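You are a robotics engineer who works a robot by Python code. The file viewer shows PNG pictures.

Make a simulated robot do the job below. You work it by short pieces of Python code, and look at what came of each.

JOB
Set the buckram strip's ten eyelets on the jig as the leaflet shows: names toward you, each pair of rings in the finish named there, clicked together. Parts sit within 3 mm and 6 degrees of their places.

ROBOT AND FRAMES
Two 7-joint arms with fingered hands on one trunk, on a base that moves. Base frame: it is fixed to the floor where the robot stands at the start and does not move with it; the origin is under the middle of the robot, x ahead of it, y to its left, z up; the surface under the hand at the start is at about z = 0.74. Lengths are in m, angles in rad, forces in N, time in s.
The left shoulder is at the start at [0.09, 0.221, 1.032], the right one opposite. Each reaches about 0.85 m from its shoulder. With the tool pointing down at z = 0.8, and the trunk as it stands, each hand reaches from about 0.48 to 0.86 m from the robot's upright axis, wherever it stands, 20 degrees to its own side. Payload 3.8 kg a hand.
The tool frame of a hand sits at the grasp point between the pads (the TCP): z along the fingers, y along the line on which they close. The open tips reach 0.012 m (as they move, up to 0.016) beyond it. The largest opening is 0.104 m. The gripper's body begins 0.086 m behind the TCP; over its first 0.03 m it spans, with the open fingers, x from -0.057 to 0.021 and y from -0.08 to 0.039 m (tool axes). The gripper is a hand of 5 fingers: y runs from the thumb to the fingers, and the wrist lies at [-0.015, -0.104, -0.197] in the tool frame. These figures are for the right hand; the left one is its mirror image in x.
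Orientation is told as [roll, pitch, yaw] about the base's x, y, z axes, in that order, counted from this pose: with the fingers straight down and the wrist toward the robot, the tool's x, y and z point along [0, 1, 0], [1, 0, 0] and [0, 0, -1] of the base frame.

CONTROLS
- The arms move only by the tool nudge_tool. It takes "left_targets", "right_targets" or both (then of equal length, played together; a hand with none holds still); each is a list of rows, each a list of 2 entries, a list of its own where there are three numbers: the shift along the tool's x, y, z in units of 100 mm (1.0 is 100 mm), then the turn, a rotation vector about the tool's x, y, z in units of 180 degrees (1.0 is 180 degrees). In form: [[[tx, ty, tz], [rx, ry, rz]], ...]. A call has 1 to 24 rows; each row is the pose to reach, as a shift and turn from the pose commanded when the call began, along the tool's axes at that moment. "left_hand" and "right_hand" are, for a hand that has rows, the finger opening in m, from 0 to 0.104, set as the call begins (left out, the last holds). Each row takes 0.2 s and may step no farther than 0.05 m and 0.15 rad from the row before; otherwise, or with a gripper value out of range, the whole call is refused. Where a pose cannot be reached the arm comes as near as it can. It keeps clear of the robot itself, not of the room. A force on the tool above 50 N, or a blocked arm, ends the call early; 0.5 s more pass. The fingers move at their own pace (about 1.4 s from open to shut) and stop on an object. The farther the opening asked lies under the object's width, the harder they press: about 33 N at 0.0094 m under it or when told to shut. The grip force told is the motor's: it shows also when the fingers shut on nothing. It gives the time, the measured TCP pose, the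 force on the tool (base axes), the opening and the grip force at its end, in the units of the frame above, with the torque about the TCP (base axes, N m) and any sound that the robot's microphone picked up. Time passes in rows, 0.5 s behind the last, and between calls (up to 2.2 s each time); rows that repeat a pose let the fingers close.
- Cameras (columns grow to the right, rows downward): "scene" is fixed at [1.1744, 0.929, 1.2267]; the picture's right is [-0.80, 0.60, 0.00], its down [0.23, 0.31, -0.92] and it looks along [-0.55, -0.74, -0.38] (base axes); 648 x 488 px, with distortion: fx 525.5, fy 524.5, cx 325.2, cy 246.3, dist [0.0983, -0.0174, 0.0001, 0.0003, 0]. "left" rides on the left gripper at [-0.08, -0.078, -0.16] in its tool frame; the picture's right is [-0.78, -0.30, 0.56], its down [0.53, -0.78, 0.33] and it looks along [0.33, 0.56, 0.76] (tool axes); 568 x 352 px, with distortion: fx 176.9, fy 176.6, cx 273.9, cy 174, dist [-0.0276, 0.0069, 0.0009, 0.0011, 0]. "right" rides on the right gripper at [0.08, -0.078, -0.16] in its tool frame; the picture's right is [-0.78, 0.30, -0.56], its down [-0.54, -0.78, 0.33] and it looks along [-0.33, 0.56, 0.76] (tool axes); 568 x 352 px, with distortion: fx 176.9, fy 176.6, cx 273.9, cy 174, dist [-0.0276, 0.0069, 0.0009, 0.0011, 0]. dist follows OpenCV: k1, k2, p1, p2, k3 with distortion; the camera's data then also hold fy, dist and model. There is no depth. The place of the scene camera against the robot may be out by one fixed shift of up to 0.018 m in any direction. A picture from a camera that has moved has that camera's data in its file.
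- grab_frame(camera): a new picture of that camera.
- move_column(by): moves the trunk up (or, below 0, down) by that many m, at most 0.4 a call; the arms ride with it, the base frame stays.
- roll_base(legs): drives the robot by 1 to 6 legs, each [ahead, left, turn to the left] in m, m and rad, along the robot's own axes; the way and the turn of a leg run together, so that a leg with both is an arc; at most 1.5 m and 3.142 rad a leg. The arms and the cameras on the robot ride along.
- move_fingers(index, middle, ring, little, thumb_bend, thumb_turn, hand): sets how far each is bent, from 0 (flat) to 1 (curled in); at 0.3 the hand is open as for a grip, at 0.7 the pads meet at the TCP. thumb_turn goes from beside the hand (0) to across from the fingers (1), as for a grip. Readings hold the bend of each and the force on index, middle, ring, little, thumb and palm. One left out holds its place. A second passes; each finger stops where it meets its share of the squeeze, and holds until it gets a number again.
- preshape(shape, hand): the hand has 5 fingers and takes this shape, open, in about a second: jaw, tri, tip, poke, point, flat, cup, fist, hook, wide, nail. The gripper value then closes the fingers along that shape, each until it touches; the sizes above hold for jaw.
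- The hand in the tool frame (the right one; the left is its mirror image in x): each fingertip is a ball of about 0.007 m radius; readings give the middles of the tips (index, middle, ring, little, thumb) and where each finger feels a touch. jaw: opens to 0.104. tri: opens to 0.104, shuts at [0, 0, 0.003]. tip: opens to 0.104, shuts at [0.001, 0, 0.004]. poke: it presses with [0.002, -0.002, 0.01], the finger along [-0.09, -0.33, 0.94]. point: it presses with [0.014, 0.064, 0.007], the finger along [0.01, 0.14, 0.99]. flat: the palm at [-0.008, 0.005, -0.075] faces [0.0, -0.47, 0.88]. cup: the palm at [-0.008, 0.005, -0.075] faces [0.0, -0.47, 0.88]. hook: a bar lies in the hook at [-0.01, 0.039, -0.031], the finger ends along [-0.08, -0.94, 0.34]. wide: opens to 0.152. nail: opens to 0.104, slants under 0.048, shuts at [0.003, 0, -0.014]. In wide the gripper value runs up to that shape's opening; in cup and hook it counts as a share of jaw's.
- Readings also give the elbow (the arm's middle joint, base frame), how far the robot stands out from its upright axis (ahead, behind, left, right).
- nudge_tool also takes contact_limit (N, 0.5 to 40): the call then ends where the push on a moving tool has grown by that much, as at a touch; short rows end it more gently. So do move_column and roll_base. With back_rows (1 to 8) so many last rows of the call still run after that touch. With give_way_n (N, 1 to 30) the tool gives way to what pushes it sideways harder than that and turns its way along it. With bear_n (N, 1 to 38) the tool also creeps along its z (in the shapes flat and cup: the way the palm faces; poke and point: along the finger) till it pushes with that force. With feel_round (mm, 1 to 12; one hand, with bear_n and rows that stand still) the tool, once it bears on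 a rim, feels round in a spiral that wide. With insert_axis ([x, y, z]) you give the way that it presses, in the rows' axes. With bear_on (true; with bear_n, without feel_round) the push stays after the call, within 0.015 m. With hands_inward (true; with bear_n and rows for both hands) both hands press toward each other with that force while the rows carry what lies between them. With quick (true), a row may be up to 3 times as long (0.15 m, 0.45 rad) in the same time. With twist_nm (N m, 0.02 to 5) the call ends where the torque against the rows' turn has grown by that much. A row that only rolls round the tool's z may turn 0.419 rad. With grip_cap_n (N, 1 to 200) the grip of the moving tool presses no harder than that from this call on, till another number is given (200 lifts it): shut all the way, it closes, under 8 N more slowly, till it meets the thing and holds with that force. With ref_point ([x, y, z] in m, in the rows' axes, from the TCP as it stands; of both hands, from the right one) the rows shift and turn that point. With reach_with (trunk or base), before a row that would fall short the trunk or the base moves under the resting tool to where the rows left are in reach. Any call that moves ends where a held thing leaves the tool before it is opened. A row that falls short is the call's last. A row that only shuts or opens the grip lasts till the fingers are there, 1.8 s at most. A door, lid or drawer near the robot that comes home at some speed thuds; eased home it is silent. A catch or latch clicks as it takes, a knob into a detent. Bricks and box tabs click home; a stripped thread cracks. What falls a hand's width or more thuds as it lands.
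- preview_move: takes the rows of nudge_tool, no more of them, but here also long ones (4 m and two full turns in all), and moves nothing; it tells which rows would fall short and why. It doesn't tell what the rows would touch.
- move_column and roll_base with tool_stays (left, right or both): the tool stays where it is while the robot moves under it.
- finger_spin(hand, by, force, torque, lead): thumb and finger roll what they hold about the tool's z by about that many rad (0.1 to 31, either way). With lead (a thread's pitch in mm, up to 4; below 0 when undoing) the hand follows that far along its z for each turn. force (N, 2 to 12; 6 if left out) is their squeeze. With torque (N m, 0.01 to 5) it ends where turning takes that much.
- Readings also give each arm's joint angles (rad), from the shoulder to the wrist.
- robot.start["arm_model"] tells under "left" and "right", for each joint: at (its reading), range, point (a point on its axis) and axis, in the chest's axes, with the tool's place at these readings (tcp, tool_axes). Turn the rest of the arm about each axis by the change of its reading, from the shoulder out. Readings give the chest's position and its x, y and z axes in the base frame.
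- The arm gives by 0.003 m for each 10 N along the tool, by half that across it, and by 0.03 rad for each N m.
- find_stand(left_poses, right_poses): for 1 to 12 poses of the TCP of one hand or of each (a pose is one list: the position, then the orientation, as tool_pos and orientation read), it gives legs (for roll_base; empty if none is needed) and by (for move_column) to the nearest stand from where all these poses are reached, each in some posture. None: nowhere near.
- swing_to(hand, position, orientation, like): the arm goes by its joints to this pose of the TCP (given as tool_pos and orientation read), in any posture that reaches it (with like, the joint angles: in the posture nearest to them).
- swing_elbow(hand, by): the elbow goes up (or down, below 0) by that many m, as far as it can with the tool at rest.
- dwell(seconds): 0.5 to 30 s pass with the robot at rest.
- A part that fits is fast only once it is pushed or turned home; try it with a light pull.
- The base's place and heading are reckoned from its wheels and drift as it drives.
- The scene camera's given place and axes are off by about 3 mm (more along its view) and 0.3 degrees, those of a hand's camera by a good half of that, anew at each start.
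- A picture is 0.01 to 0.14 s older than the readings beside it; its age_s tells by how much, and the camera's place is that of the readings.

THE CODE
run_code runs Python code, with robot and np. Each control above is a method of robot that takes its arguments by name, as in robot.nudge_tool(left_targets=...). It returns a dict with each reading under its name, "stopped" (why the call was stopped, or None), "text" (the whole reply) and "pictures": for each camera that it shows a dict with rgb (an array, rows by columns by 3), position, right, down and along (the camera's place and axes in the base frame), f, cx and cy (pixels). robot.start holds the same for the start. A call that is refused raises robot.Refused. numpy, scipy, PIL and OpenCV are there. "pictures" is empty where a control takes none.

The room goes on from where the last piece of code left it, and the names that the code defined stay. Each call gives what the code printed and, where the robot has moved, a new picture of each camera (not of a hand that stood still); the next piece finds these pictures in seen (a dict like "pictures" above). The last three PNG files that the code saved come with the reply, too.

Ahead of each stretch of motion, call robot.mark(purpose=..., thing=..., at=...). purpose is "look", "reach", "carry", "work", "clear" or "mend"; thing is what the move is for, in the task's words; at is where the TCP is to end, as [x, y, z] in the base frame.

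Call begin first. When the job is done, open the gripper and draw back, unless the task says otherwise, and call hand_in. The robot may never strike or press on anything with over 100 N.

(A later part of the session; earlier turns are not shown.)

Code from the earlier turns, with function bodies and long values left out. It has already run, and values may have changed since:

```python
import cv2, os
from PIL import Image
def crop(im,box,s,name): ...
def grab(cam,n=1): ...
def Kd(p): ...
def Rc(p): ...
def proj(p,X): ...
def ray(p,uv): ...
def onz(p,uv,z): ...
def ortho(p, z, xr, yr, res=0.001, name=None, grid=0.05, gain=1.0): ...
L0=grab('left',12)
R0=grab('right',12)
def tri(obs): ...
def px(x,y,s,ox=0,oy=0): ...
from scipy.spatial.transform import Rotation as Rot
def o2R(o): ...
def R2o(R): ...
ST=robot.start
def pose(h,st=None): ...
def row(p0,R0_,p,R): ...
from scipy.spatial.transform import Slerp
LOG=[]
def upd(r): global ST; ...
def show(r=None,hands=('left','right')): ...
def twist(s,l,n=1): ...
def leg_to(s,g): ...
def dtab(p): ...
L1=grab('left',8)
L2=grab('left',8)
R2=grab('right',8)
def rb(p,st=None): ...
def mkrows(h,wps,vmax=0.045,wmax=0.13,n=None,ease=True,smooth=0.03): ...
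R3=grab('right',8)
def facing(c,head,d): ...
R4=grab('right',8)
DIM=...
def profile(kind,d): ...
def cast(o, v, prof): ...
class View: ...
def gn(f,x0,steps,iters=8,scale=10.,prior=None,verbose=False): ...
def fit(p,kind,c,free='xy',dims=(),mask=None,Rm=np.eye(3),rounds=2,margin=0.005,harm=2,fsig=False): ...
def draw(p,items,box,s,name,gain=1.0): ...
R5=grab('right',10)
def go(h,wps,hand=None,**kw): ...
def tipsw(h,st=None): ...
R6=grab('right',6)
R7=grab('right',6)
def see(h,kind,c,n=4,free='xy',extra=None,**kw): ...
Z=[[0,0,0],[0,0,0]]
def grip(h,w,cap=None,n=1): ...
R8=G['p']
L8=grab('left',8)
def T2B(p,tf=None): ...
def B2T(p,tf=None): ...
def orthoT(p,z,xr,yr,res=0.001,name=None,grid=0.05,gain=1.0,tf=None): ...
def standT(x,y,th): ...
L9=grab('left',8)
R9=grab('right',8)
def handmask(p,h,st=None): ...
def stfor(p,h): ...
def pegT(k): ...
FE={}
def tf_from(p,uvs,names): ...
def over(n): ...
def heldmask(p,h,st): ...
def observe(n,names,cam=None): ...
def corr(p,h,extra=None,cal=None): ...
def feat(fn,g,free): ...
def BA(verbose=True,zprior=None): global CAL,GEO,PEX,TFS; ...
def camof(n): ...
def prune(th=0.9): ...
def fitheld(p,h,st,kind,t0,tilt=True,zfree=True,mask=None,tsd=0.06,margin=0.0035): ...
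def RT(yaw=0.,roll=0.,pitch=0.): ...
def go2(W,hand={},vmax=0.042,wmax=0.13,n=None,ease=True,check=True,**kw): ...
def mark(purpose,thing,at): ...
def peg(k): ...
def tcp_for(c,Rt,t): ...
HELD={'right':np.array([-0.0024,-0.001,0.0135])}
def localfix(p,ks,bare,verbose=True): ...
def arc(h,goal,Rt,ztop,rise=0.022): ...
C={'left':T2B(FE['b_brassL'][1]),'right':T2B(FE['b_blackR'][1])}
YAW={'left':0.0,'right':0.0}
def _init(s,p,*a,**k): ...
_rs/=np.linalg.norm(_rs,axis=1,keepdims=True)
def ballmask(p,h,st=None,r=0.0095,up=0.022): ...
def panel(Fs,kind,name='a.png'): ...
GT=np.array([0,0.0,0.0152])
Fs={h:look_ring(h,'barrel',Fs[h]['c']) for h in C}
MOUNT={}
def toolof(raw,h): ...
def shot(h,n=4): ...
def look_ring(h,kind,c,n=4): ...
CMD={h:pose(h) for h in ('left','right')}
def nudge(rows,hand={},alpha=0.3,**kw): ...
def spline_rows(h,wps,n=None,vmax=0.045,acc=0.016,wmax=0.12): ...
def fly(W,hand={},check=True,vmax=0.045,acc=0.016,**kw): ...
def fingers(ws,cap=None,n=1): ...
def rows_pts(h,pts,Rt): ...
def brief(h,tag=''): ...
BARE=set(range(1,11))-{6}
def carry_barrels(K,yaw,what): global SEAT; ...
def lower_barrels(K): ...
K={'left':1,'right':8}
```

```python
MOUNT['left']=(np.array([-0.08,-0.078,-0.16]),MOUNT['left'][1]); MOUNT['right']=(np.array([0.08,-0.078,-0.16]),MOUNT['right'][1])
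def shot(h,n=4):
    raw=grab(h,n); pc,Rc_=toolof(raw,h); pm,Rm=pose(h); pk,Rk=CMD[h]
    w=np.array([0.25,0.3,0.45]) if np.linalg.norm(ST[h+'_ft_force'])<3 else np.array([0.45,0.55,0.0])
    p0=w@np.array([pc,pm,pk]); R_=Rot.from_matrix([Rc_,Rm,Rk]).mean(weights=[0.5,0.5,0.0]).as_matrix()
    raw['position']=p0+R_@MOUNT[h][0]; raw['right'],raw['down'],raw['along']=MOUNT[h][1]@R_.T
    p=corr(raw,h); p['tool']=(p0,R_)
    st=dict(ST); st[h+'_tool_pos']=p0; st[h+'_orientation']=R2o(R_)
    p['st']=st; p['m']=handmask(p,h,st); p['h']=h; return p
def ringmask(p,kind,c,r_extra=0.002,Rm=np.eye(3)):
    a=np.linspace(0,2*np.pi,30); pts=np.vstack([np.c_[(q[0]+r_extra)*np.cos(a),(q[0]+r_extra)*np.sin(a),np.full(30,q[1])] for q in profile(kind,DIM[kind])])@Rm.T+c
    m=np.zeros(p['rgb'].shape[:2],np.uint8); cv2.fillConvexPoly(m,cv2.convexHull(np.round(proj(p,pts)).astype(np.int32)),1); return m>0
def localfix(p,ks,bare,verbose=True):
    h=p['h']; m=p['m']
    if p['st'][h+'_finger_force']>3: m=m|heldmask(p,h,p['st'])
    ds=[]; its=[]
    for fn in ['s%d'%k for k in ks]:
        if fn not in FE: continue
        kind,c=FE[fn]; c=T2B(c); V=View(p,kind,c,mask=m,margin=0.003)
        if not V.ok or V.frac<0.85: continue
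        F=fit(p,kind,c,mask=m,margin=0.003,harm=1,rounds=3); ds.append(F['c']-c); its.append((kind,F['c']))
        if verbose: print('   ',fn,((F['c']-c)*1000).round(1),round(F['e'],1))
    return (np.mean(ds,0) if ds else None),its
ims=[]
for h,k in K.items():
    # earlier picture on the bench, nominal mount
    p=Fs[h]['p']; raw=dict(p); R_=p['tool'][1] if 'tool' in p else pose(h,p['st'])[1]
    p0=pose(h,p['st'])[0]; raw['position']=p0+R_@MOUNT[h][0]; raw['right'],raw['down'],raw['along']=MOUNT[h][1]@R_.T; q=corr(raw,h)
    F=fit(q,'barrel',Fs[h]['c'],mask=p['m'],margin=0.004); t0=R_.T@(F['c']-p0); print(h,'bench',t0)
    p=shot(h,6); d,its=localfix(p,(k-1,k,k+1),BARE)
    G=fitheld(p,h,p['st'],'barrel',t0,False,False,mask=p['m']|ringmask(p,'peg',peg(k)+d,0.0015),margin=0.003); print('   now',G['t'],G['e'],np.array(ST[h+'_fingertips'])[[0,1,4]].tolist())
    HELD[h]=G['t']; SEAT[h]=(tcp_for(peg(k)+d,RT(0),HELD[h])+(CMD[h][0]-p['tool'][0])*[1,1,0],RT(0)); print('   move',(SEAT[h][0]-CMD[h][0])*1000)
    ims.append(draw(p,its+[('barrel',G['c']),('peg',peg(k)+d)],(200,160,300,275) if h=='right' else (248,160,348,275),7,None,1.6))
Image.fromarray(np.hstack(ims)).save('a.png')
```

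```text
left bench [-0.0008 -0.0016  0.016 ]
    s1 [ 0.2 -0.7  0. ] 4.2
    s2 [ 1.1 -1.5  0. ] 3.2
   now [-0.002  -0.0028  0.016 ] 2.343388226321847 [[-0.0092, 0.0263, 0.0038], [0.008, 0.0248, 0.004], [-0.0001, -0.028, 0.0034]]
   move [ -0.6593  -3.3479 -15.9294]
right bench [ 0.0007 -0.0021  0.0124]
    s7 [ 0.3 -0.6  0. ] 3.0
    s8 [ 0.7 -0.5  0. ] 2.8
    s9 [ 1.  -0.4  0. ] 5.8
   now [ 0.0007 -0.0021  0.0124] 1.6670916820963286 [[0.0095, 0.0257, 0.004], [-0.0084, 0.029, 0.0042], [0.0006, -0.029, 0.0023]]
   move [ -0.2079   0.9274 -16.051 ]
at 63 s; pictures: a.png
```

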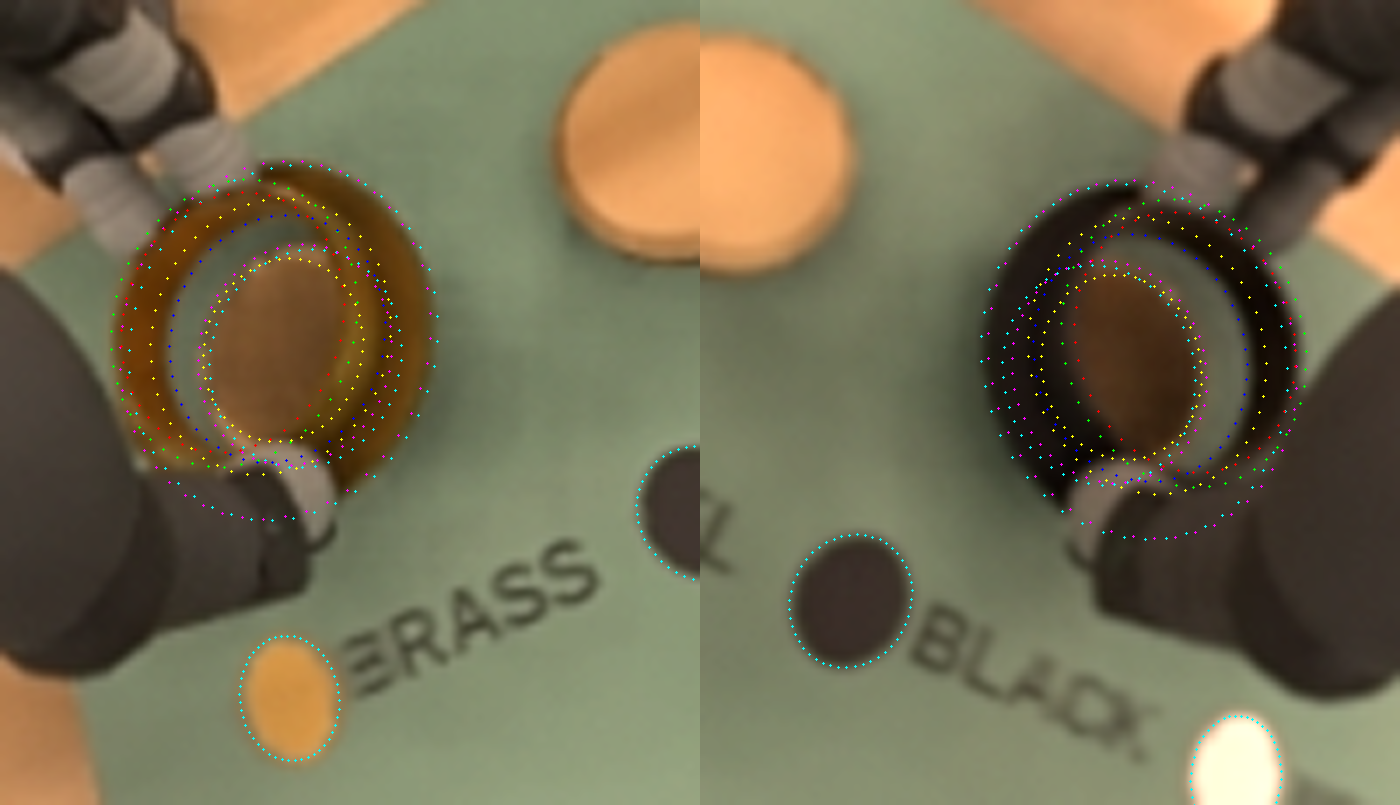

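```python
HELD['left']=np.array([-0.0013,-0.0021,0.016]); SEAT['left']=(SEAT['left'][0]-RT(0)@np.array([0.0007,0.0007,0]),RT(0))
ok=lower_barrels(K); print(ok)
ims=[]
for h,k in K.items():
    p=shot(h); d,its=localfix(p,(k-1,k,k+1),BARE,False)
    ims.append(draw(p,its+[('barrel',peg(k)+d)],(200,160,300,275) if h=='right' else (248,160,348,275),7,None,1.6))
Image.fromarray(np.hstack(ims)).save('a.png')
```

```text
t 64.5 left [0.8575, -0.1653, 0.7697] F [0.0, -0.2, -0.2] gap 0.0372 grip 7.4 ff [4.4, 2.8, 0.0, 0.0, 6.9, 0.0] elb z 1.0225
    | left_touch: [[-0.0075, 0.0209, 0.0047], [0.0063, 0.0208, 0.0046], -, -, [-0.0028, -0.0227, 0.0034]]
   off seat mm [-2.4 -0.5 -1.3]
 t 64.5 right [0.7914, 0.3366, 0.7694] F [0.6, -0.2, 3.9] gap 0.0395 grip 9.9 ff [5.3, 4.7, 0.1, 0.1, 10.6, 0.0] elb z 1.0342
    | right_touch: [[0.007, 0.0232, 0.0077], [-0.0039, 0.0271, 0.0117], -, -, [0.0007, -0.0238, 0.0035]]
   off seat mm [-1.  -0.2  2. ]
True
at 65 s; pictures: scene, right, left, a.png
```

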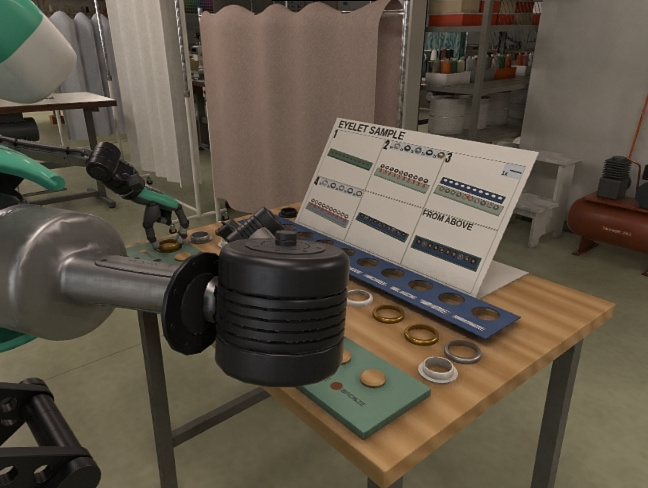

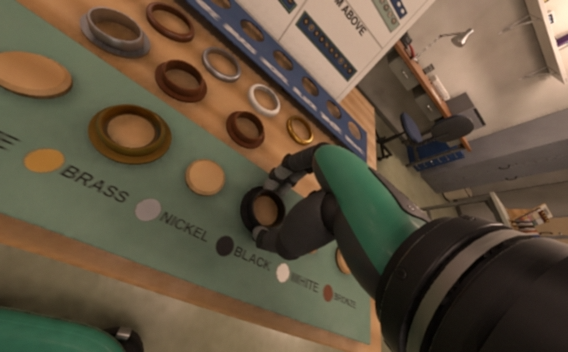

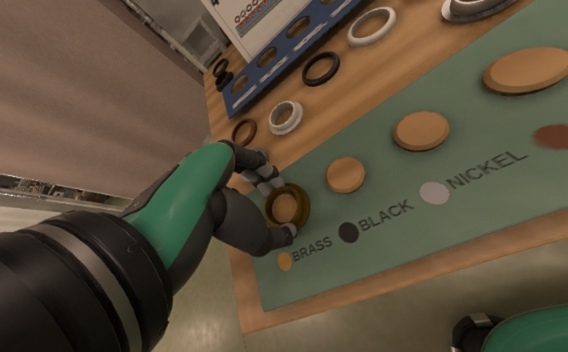

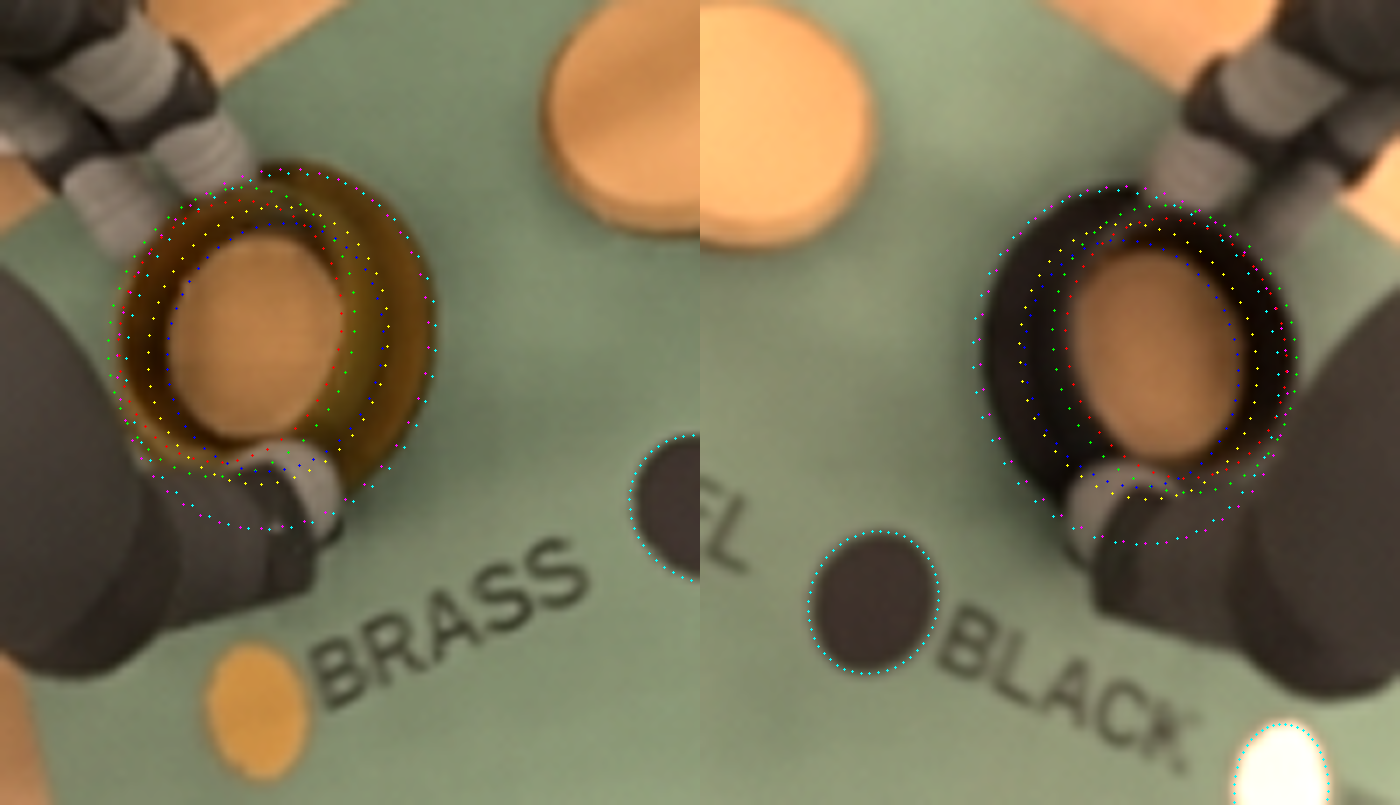

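```python
def release(hs,what,w=0.054):
    mark('clear',what,pose(hs[-1])[0]); fingers({h:w for h in hs})
def pick(N,yaw,what,kind='barrel',gz=0.0148,hover=0.036,ztop=0.803,opening=None,cap=10,extra={},skip_reach=False):
    global Fs
    C={h:T2B(FE[n][1]) for h,n in N.items()}
    if not skip_reach:
        mark('reach',what,C[list(N)[-1]]+[0,0,gz])
        W={h:arc(h,C[h]+[0,0,hover],RT(yaw[h]),ztop) for h in N}; W.update(extra)
        fly(W,hand={h:opening for h in N} if opening else {})
    Fs={h:look_ring(h,kind,C[h]) for h in N}
    for h in N: print(h,N[h],'seen-expected',((Fs[h]['c']-C[h])*1000).round(1),'e',round(Fs[h]['e'],1))
    if not all(np.linalg.norm(Fs[h]['c']-C[h])<0.0045 for h in N): panel(Fs,kind); raise RuntimeError('ring not where expected')
    fly({h:[(tcp_for(Fs[h]['c'],RT(yaw[h]),[0,0,gz])+(CMD[h][0]-Fs[h]['p']['tool'][0])*[1,1,0],RT(yaw[h]))] for h in N},acc=0.009)
    F2={h:look_ring(h,kind,Fs[h]['c']) for h in N}
    for h in N: print('  at grip height',(F2[h]['t']*1000).round(1),'e',round(F2[h]['e'],1),'F',ST[h+'_ft_force'],ST[h+'_finger forces'])
    if not all(np.linalg.norm(F2[h]['t'][:2])<0.004 for h in N): panel(F2,kind); raise RuntimeError('ring not centred')
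    fingers({h:0.0 for h in N},cap=cap,n=2)
    Fs={h:look_ring(h,kind,F2[h]['c']) for h in N}
    for h in N: brief(h); print('  held',(Fs[h]['t']*1000).round(1),'e',round(Fs[h]['e'],1)); HELD[h]=Fs[h]['t']
    panel(Fs,kind)
    lo,hi=(0.035,0.046) if kind=='barrel' else (0.047,0.060)
    assert all(lo<ST[h+'_finger_gap']<hi and ST[h+'_finger_force']>3 and np.linalg.norm(HELD[h][:2])<0.006 for h in N)
def carry_barrels(K,yaw,what,extra={},skip=False):
    global SEAT
    if not skip:
        W={h:arc(h,tcp_for(peg(k)+[0,0,0.016],RT(yaw[h]),HELD[h]),RT(yaw[h]),0.803,rise=0.035) for h,k in K.items()}
        mark('carry',what,W[list(K)[-1]][-1][0]-[0,0,0.016]); W.update(extra); fly(W)
    SEAT={}; ims=[]; good=True
    for h,k in K.items():
        p=shot(h); d,its=localfix(p,(k-1,k,k+1),BARE,verbose=False)
        G=fitheld(p,h,p['st'],'barrel',HELD[h],False,False,mask=p['m']|ringmask(p,'peg',peg(k)+d,0.0015),margin=0.003)
        print(h,'peg',k,'offset',(d*1000).round(1),len(its),'held now',(G['t']*1000).round(1),'gap',ST[h+'_finger_gap'],'grip',ST[h+'_finger_force'])
        good&=np.linalg.norm(d)<0.0045 and ST[h+'_finger_force']>4 and np.linalg.norm(G['t']-HELD[h])<0.003
        t_=(G['t']+HELD[h])/2
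        SEAT[h]=(tcp_for(peg(k)+d,RT(yaw[h]),t_)+(CMD[h][0]-p['tool'][0])*[1,1,0],RT(yaw[h]))
        ims.append(draw(p,its+[('barrel',G['c'])],(180,140,320,290) if h=='right' else (228,140,368,290),5,None,1.4))
    Image.fromarray(np.hstack(ims)).save('b.png'); assert good
def lower_barrels(K):
    zs=(0.012,0.008,0.005,0.003,0.0015,0.0005)
    nudge({h:rows_pts(h,[SEAT[h][0]+[0,0,z] for z in zs],SEAT[h][1]) for h in K},contact_limit=4)
    ok=True; ims=[]
    for h,k in K.items():
        off=pose(h)[0]-SEAT[h][0]; brief(h); print('   off seat mm',(off*1000).round(1)); ok&=off[2]<0.003
        p=shot(h); ims.append(draw(p,[],(200,160,300,275) if h=='right' else (248,160,348,275),6,None,1.6)); BARE.discard(k)
    Image.fromarray(np.hstack(ims)).save('c.png'); return ok
BARE-={1,8}
release(['left','right'],'brass barrel ring on peg 1, black barrel ring on peg 8')
Y0={'left':0.0,'right':0.0}
pick({'left':'b_nickelL','right':'b_nickelM'},Y0,'the two nickel barrel rings')
K={'left':3,'right':7}
carry_barrels(K,Y0,'nickel barrel rings, to pegs 3 and 7 (NICKEL)')
print(lower_barrels(K))
```

```text
left b_nickelL seen-expected [ 2.  -0.3  0. ] e 2.7
right b_nickelM seen-expected [ 0.5 -0.2  0. ] e 3.2
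  at grip height [-0.4  0.6 15.1] e 2.7 F [-0.4, 0.2, 1.7] [0.0, 0.0, 0.1, 0.1, 0.6, 0.0]
  at grip height [-1.1  1.1 14.5] e 2.7 F [0.1, 0.7, 0.3] [0.0, 0.0, 0.0, 0.0, 0.3, 0.0]
 t 70.7 left [0.77, -0.2085, 0.7562] F [-0.3, 0.4, -0.1] gap 0.0378 grip 9.2 ff [5.6, 3.6, 0.0, 0.1, 8.9, 0.0] elb z 0.938
    | left_mean force: [0.07, 0.27, 0.35]
    | left_touch: [[-0.0069, 0.022, 0.0054], [0.0077, 0.0196, 0.0032], -, -, [-0.0008, -0.0222, 0.0037]]
  held [-0.7 -3.1 15.2] e 2.7
 t 70.7 right [0.7308, 0.0937, 0.7555] F [0.2, 1.4, 1.6] gap 0.0392 grip 10.7 ff [5.1, 3.3, 0.0, 0.0, 7.2, 0.0] elb z 1.0255
    | right_mean force: [0.04, -0.14, 0.13]
    | right_touch: [[0.0066, 0.0221, 0.0054], [-0.0084, 0.0216, 0.0034], -, -, [-0.002, -0.0227, 0.0028]]
  held [-0.9 -1.6 14.8] e 2.3
left peg 3 offset [0.1 0.2 0. ] 3 held now [-1.1 -3.5 15.2] gap 0.0377 grip 10.2
right peg 7 offset [ 1.8 -0.5  0. ] 3 held now [-0.9 -1.6 14.8] gap 0.0384 grip 9.8
 t 74.7 left [0.8378, -0.0217, 0.7709] F [-0.2, 0.5, 0.5] gap 0.0382 grip 6.9 ff [5.8, 3.1, 0.1, 0.0, 7.4, 0.0] elb z 0.8994
    | left_touch: [[-0.006, 0.0215, 0.0048], [0.0081, 0.019, 0.0035], -, -, [-0.0013, -0.0246, 0.0027]]
   off seat mm [-0.6 -0.6  0.6]
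 t 74.7 right [0.804, 0.2628, 0.7687] F [-0.2, -0.3, 0.5] gap 0.037 grip 9.9 ff [6.0, 4.5, 0.1, 0.0, 9.2, 0.0] elb z 1.0398
    | right_touch: [[0.0064, 0.0195, 0.0052], [-0.0077, 0.0207, 0.0034], -, -, [-0.0011, -0.0226, 0.0024]]
   off seat mm [-0.9 -1.2 -1.1]
True
at 75 s; pictures: scene, right, left, a.png, b.png, c.png
```

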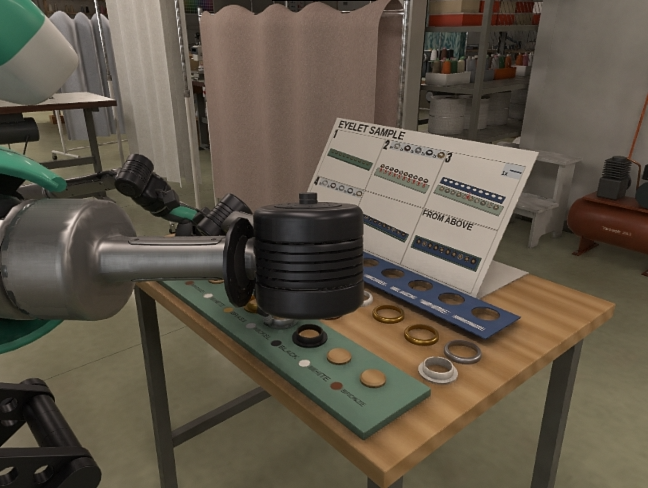

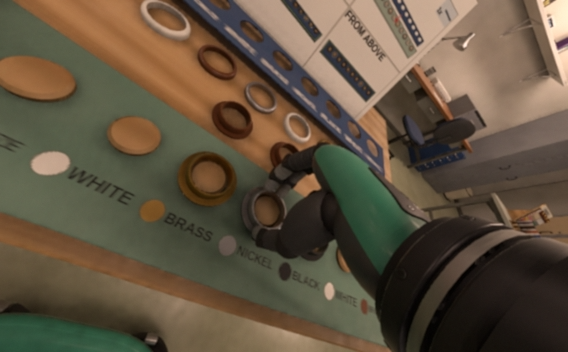

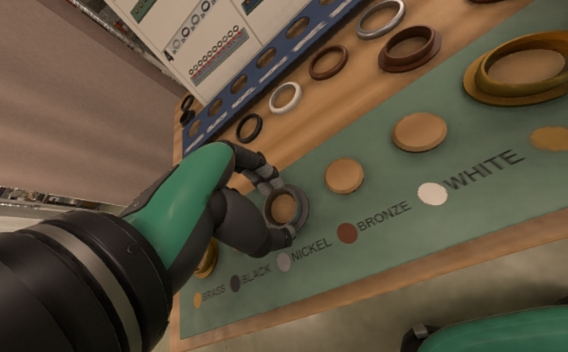

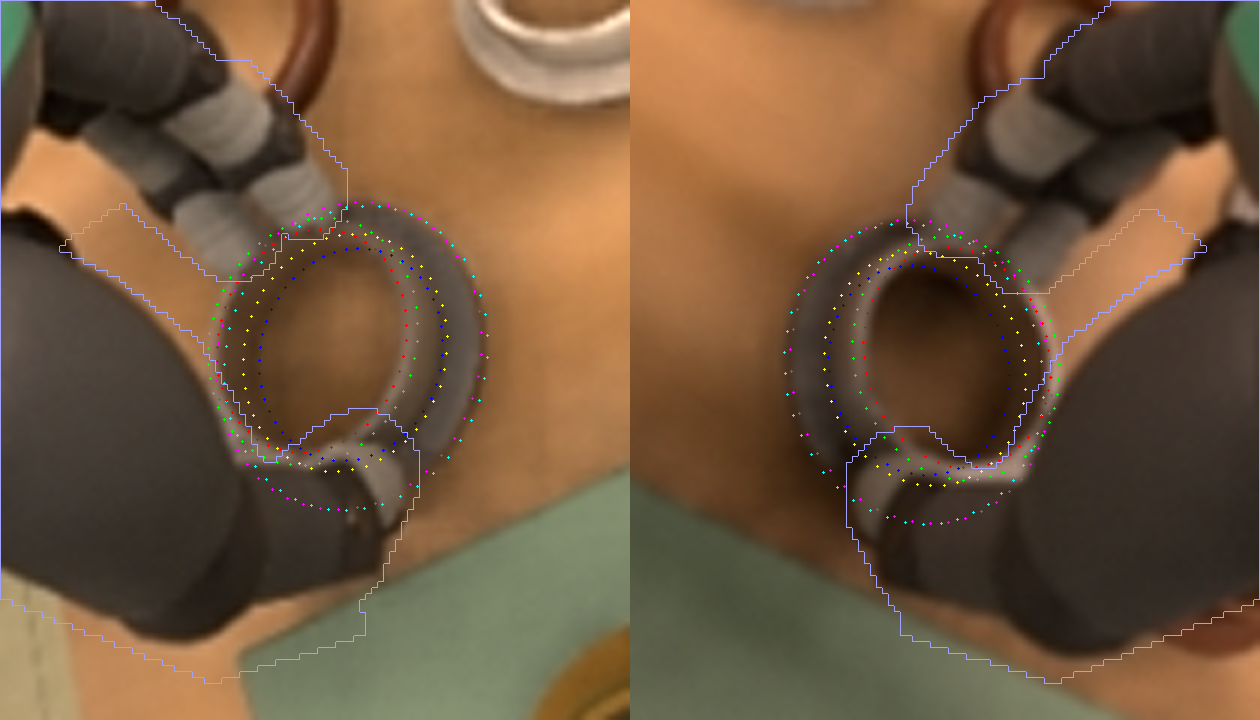

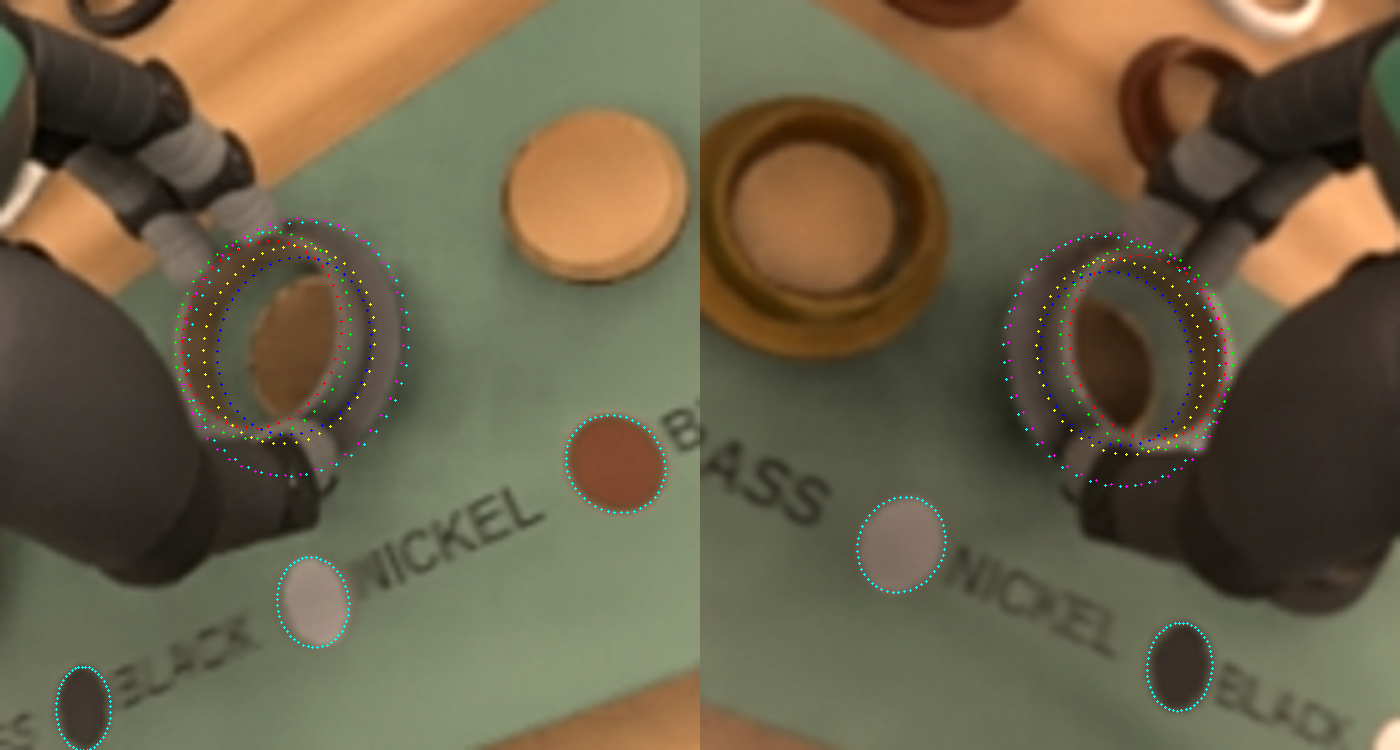

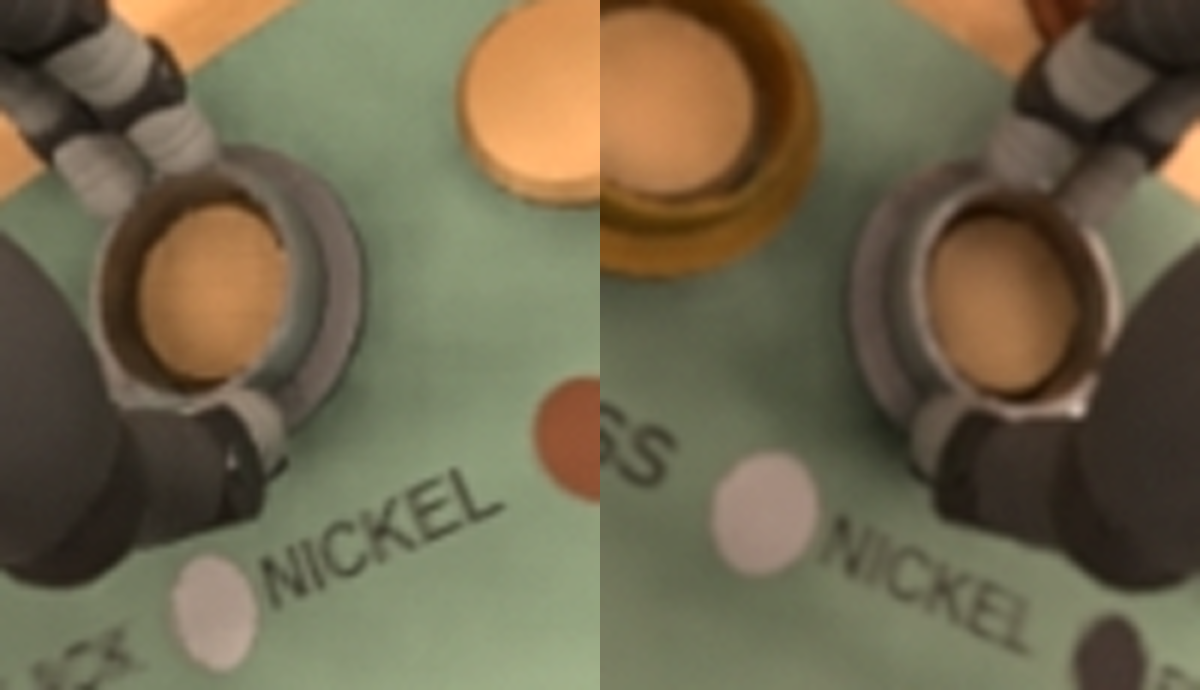

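```python
import inspect
GY=-0.0012
def pick(N,yaw,what,kind='barrel',gz=0.0148,hover=0.036,ztop=0.803,opening=None,cap=10,extra={},skip_reach=False,gy=GY):
    global Fs
    C={h:T2B(FE[n][1]) for h,n in N.items()}
    if not skip_reach:
        mark('reach',what,C[list(N)[-1]]+[0,0,gz])
        W={h:arc(h,tcp_for(C[h],RT(yaw[h]),[0,gy,hover]),RT(yaw[h]),ztop) for h in N}; W.update(extra)
        fly(W,hand={h:opening for h in N} if opening else {})
    Fs={h:look_ring(h,kind,C[h]) for h in N}
    for h in N: print(h,N[h],'seen-expected',((Fs[h]['c']-C[h])*1000).round(1),'e',round(Fs[h]['e'],1))
    if not all(np.linalg.norm(Fs[h]['c']-C[h])<0.0045 for h in N): panel(Fs,kind); raise RuntimeError('ring not where expected')
    fly({h:[(tcp_for(Fs[h]['c'],RT(yaw[h]),[0,gy,gz])+(CMD[h][0]-Fs[h]['p']['tool'][0])*[1,1,0],RT(yaw[h]))] for h in N},acc=0.009)
    F2={h:look_ring(h,kind,Fs[h]['c']) for h in N}
    for h in N: print('  at grip height',(F2[h]['t']*1000).round(1),'e',round(F2[h]['e'],1),'F',ST[h+'_ft_force'],ST[h+'_finger forces'])
    if not all(np.linalg.norm(F2[h]['t'][:2]-[0,gy])<0.004 for h in N): panel(F2,kind); raise RuntimeError('ring not centred')
    fingers({h:0.0 for h in N},cap=cap,n=2)
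    Fs={h:look_ring(h,kind,F2[h]['c']) for h in N}
    for h in N: brief(h); print('  held',(Fs[h]['t']*1000).round(1),'e',round(Fs[h]['e'],1)); HELD[h]=Fs[h]['t']
    panel(Fs,kind)
    lo,hi=(0.035,0.046) if kind=='barrel' else (0.047,0.060)
    assert all(lo<ST[h+'_finger_gap']<hi and ST[h+'_finger_force']>3 and np.linalg.norm(HELD[h][:2])<0.006 for h in N)
release(['left','right'],'nickel barrel rings on pegs 3 and 7')
pick({'left':'b_whiteL','right':'b_bronzeR'},Y0,'white barrel ring (left hand) and bronze barrel ring (right hand)')
K={'left':5,'right':10}
carry_barrels(K,Y0,'white barrel ring to peg 5 (WHITE), bronze barrel ring to peg 10 (BRONZE)')
print(lower_barrels(K))
```

```text
left b_whiteL seen-expected [ 2.2 -1.2  0. ] e 5.5
right b_bronzeR seen-expected [-0.3 -0.5  0. ] e 2.7
  at grip height [-1.1 -1.  14.8] e 5.9 F [-0.4, 0.2, 0.0] [0.0, 0.0, 0.1, 0.1, 0.1, 0.1]
  at grip height [-0.9 -1.4 14.4] e 2.3 F [-0.4, 1.1, -0.1] [0.0, 0.0, 0.0, 0.1, 0.1, 0.0]
 t 80.9 left [0.7218, -0.1362, 0.7557] F [0.2, 0.1, -0.2] gap 0.0402 grip 9.8 ff [3.7, 4.1, 0.0, 0.0, 8.1, 0.0] elb z 0.9034
    | left_mean force: [0.35, -0.3, 0.26]
    | left_touch: [[-0.007, 0.0218, 0.0046], [0.0058, 0.0266, 0.0119], -, -, [-0.0008, -0.0231, 0.003]]
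  held [-0.6 -1.2 15. ] e 6.8
 t 80.9 right [0.705, 0.2626, 0.7559] F [0.4, 0.7, 0.3] gap 0.0388 grip 6.8 ff [5.0, 3.7, 0.0, 0.0, 8.2, 0.1] elb z 1.0312
    | right_mean force: [-0.1, -0.07, 0.24]
    | right_touch: [[0.0065, 0.0221, 0.0059], [-0.0066, 0.0208, 0.0029], -, -, [-0.0009, -0.0247, 0.0036]]
  held [-1.4 -1.5 14.7] e 1.9
left peg 5 offset [0.2 0.3 0. ] 3 held now [-1.8 -2.3 15. ] gap 0.0376 grip 10.0
right peg 10 offset [ 1.1 -1.   0. ] 2 held now [-2.  -2.2 14.7] gap 0.037 grip 7.2
 t 85.4 left [0.8216, 0.1196, 0.7725] F [-1.3, -1.7, 3.4] gap 0.0378 grip 9.8 ff [5.9, 6.3, 0.1, 0.0, 8.8, 0.0] elb z 0.8616
    | left_touch: [[-0.0076, 0.0202, 0.0044], [0.0098, 0.0207, 0.0068], -, -, [0.0001, -0.0221, 0.0031]]
   off seat mm [ 0.6 -2.   2.5]
 t 85.4 right [0.775, 0.4767, 0.7704] F [0.2, 1.0, -0.1] gap 0.0374 grip 7.1 ff [3.8, 2.5, 0.0, 0.0, 6.1, 0.1] elb z 1.0245
    | right_touch: [[0.0066, 0.0199, 0.0047], [-0.0076, 0.0205, 0.0019], -, -, [-0.0022, -0.0241, 0.0028]]
   off seat mm [0.2 0.7 0.7]
True
at 85 s; pictures: scene, right, left, a.png, b.png, c.png
```

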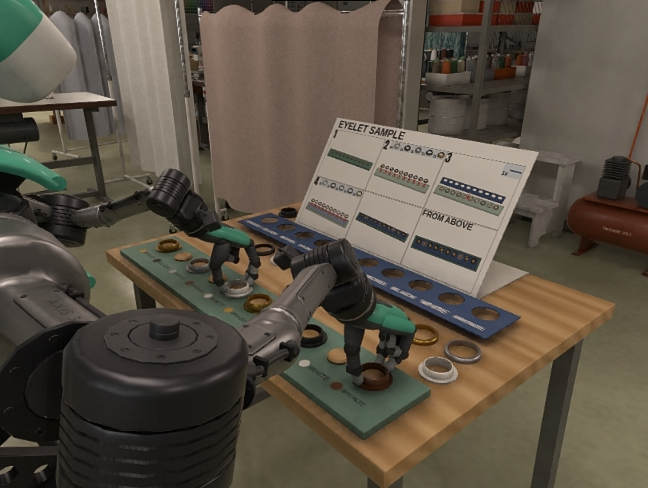

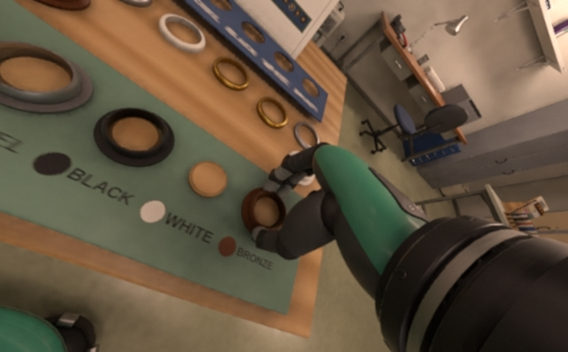

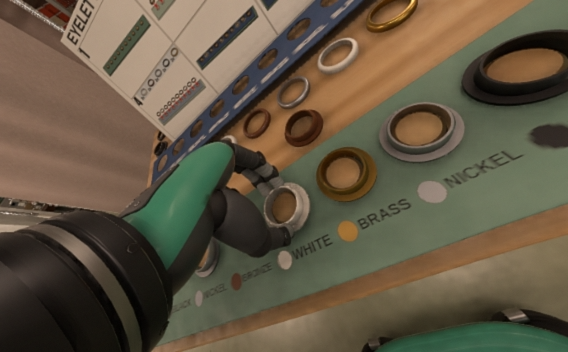

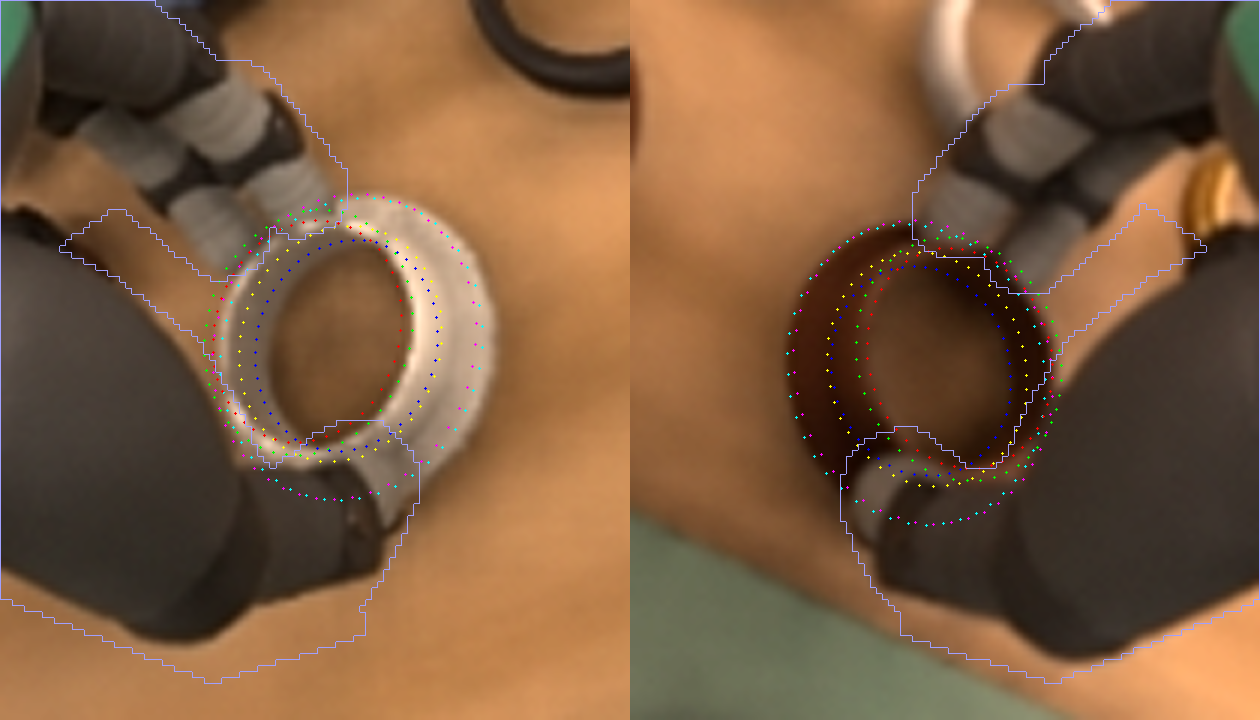

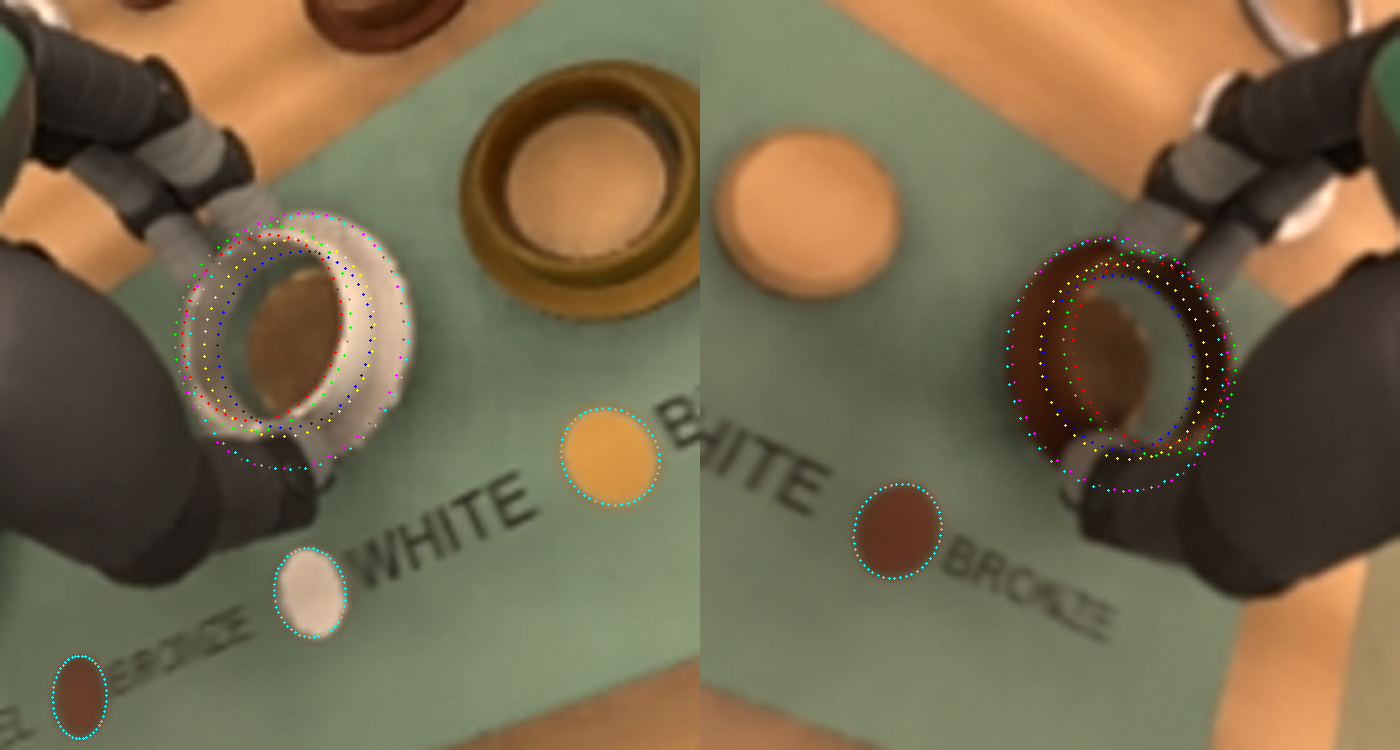

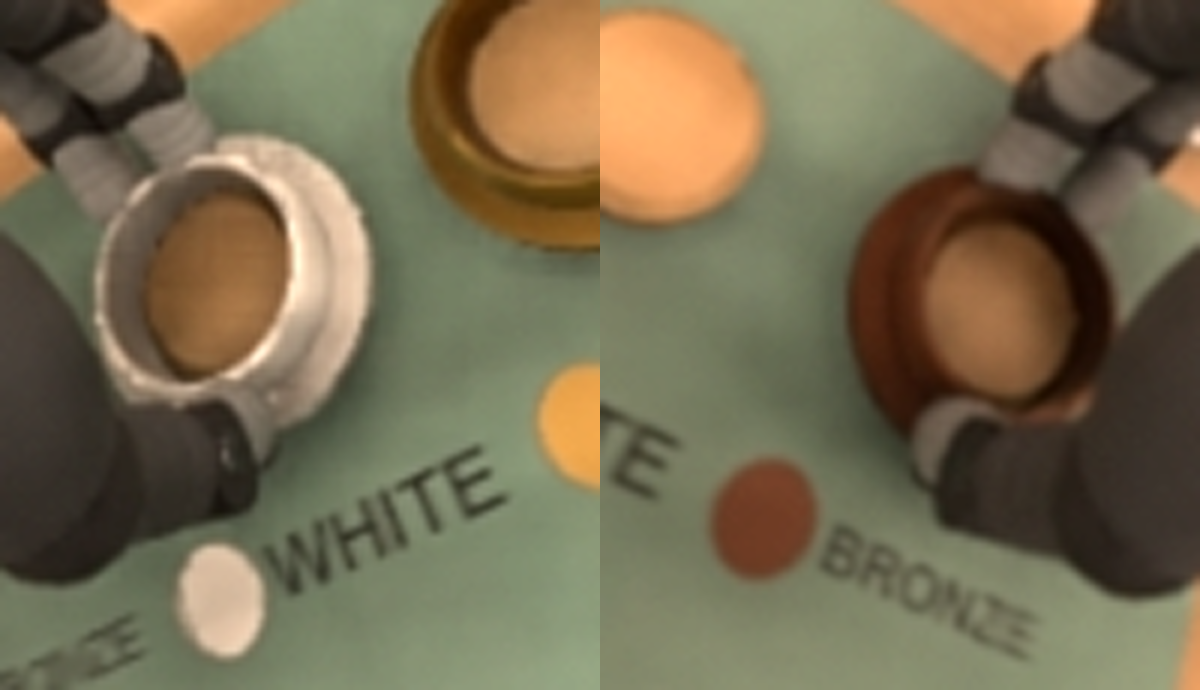

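```python
h='left'; s0=SEAT[h][0]+np.array([-0.0009,-0.0012,0])
CMD[h]=(SEAT[h][0]+[0,0,0.0005],SEAT[h][1])
nudge({h:rows_pts(h,[s0+[0,0,0.0012],s0+[0,0,0.0008],s0+[0,0,0.0003]],SEAT[h][1])},contact_limit=5); brief(h); print((pose(h)[0]-s0)*1000)
_oldprofile=profile
def profile(kind,d):
    if kind=='barrel': return [(d['Rf'],0),(d['Rf'],d['tf']),(d['ro'],d['tf']),(d['ro'],d['H']-0.0035),(d['ro']-0.0007,d['H']-0.0004),(d['ri'],d['H']),(d['ri'],0)]
    if kind=='cap': return [(d['Ro'],0),(d['Ro'],0.0035),(d['Ro']-0.0009,d['h']-0.0016),(d['Ro']-0.0027,d['h']),(d['ri'],d['h']),(d['ri'],0)]
    return _oldprofile(kind,d)
def draw(p,items,box,s,name,gain=1.0):
    x0,y0,x1,y1=box
    im=cv2.resize(np.clip(p['rgb'][y0:y1,x0:x1]*float(gain),0,255).astype(np.uint8),None,fx=s,fy=s,interpolation=cv2.INTER_CUBIC)
    a=np.linspace(0,2*np.pi,48,endpoint=False)
    for it in items:
        kind,c=it[:2]; d=it[2] if len(it)>2 and it[2] else DIM[kind]; Rm=it[3] if len(it)>3 else np.eye(3); pf=profile(kind,d)
        if kind in('barrel','cap'): pf=[pf[0],pf[-2],pf[-1]]
        for j,(r,z) in enumerate(pf):
            if r==0: continue
            uv=(proj(p,np.c_[r*np.cos(a),r*np.sin(a),np.full(48,z)]@Rm.T+c)-[x0,y0]+0.5)*s-0.5
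            for q in uv:
                if abs(q).max()<5000: cv2.circle(im,(int(round(q[0])),int(round(q[1]))),1,[(0,255,255),(255,0,0),(0,0,255),(0,255,0),(255,0,255),(255,255,0)][j],-1)
    if name: Image.fromarray(im).save(name)
    return im
p=Fs['left']['p']; F=fit(p,'barrel',Fs['left']['c'],mask=p['m'],margin=0.004,rounds=3); print(p['tool'][1].T@(F['c']-p['tool'][0]),F['e'])
a=draw(p,[('barrel',F['c'])],(248,160,348,275),6,None,1.4)
p=shot('left'); d,its=localfix(p,(4,5,6),BARE,False); b=draw(p,its+[('barrel',peg(5)+d)],(248,160,348,275),6,None,1.4)
Image.fromarray(np.hstack([a,b])).save('a.png')
```

```text
t 86.4 left [0.8222, 0.1193, 0.7685] F [-0.3, -0.6, 0.3] gap 0.0376 grip 10.1 ff [6.0, 3.5, 0.0, 0.0, 8.5, 0.0] elb z 0.8599
    | left_touch: [[-0.0079, 0.0219, 0.0043], [0.0081, 0.0198, 0.005], -, -, [-0.0004, -0.0216, 0.0034]]
[ 2.1404 -1.1189 -1.5185]
[-0.0012 -0.0019  0.0149] 5.786910061974074
at 86 s; pictures: scene, a.png
```

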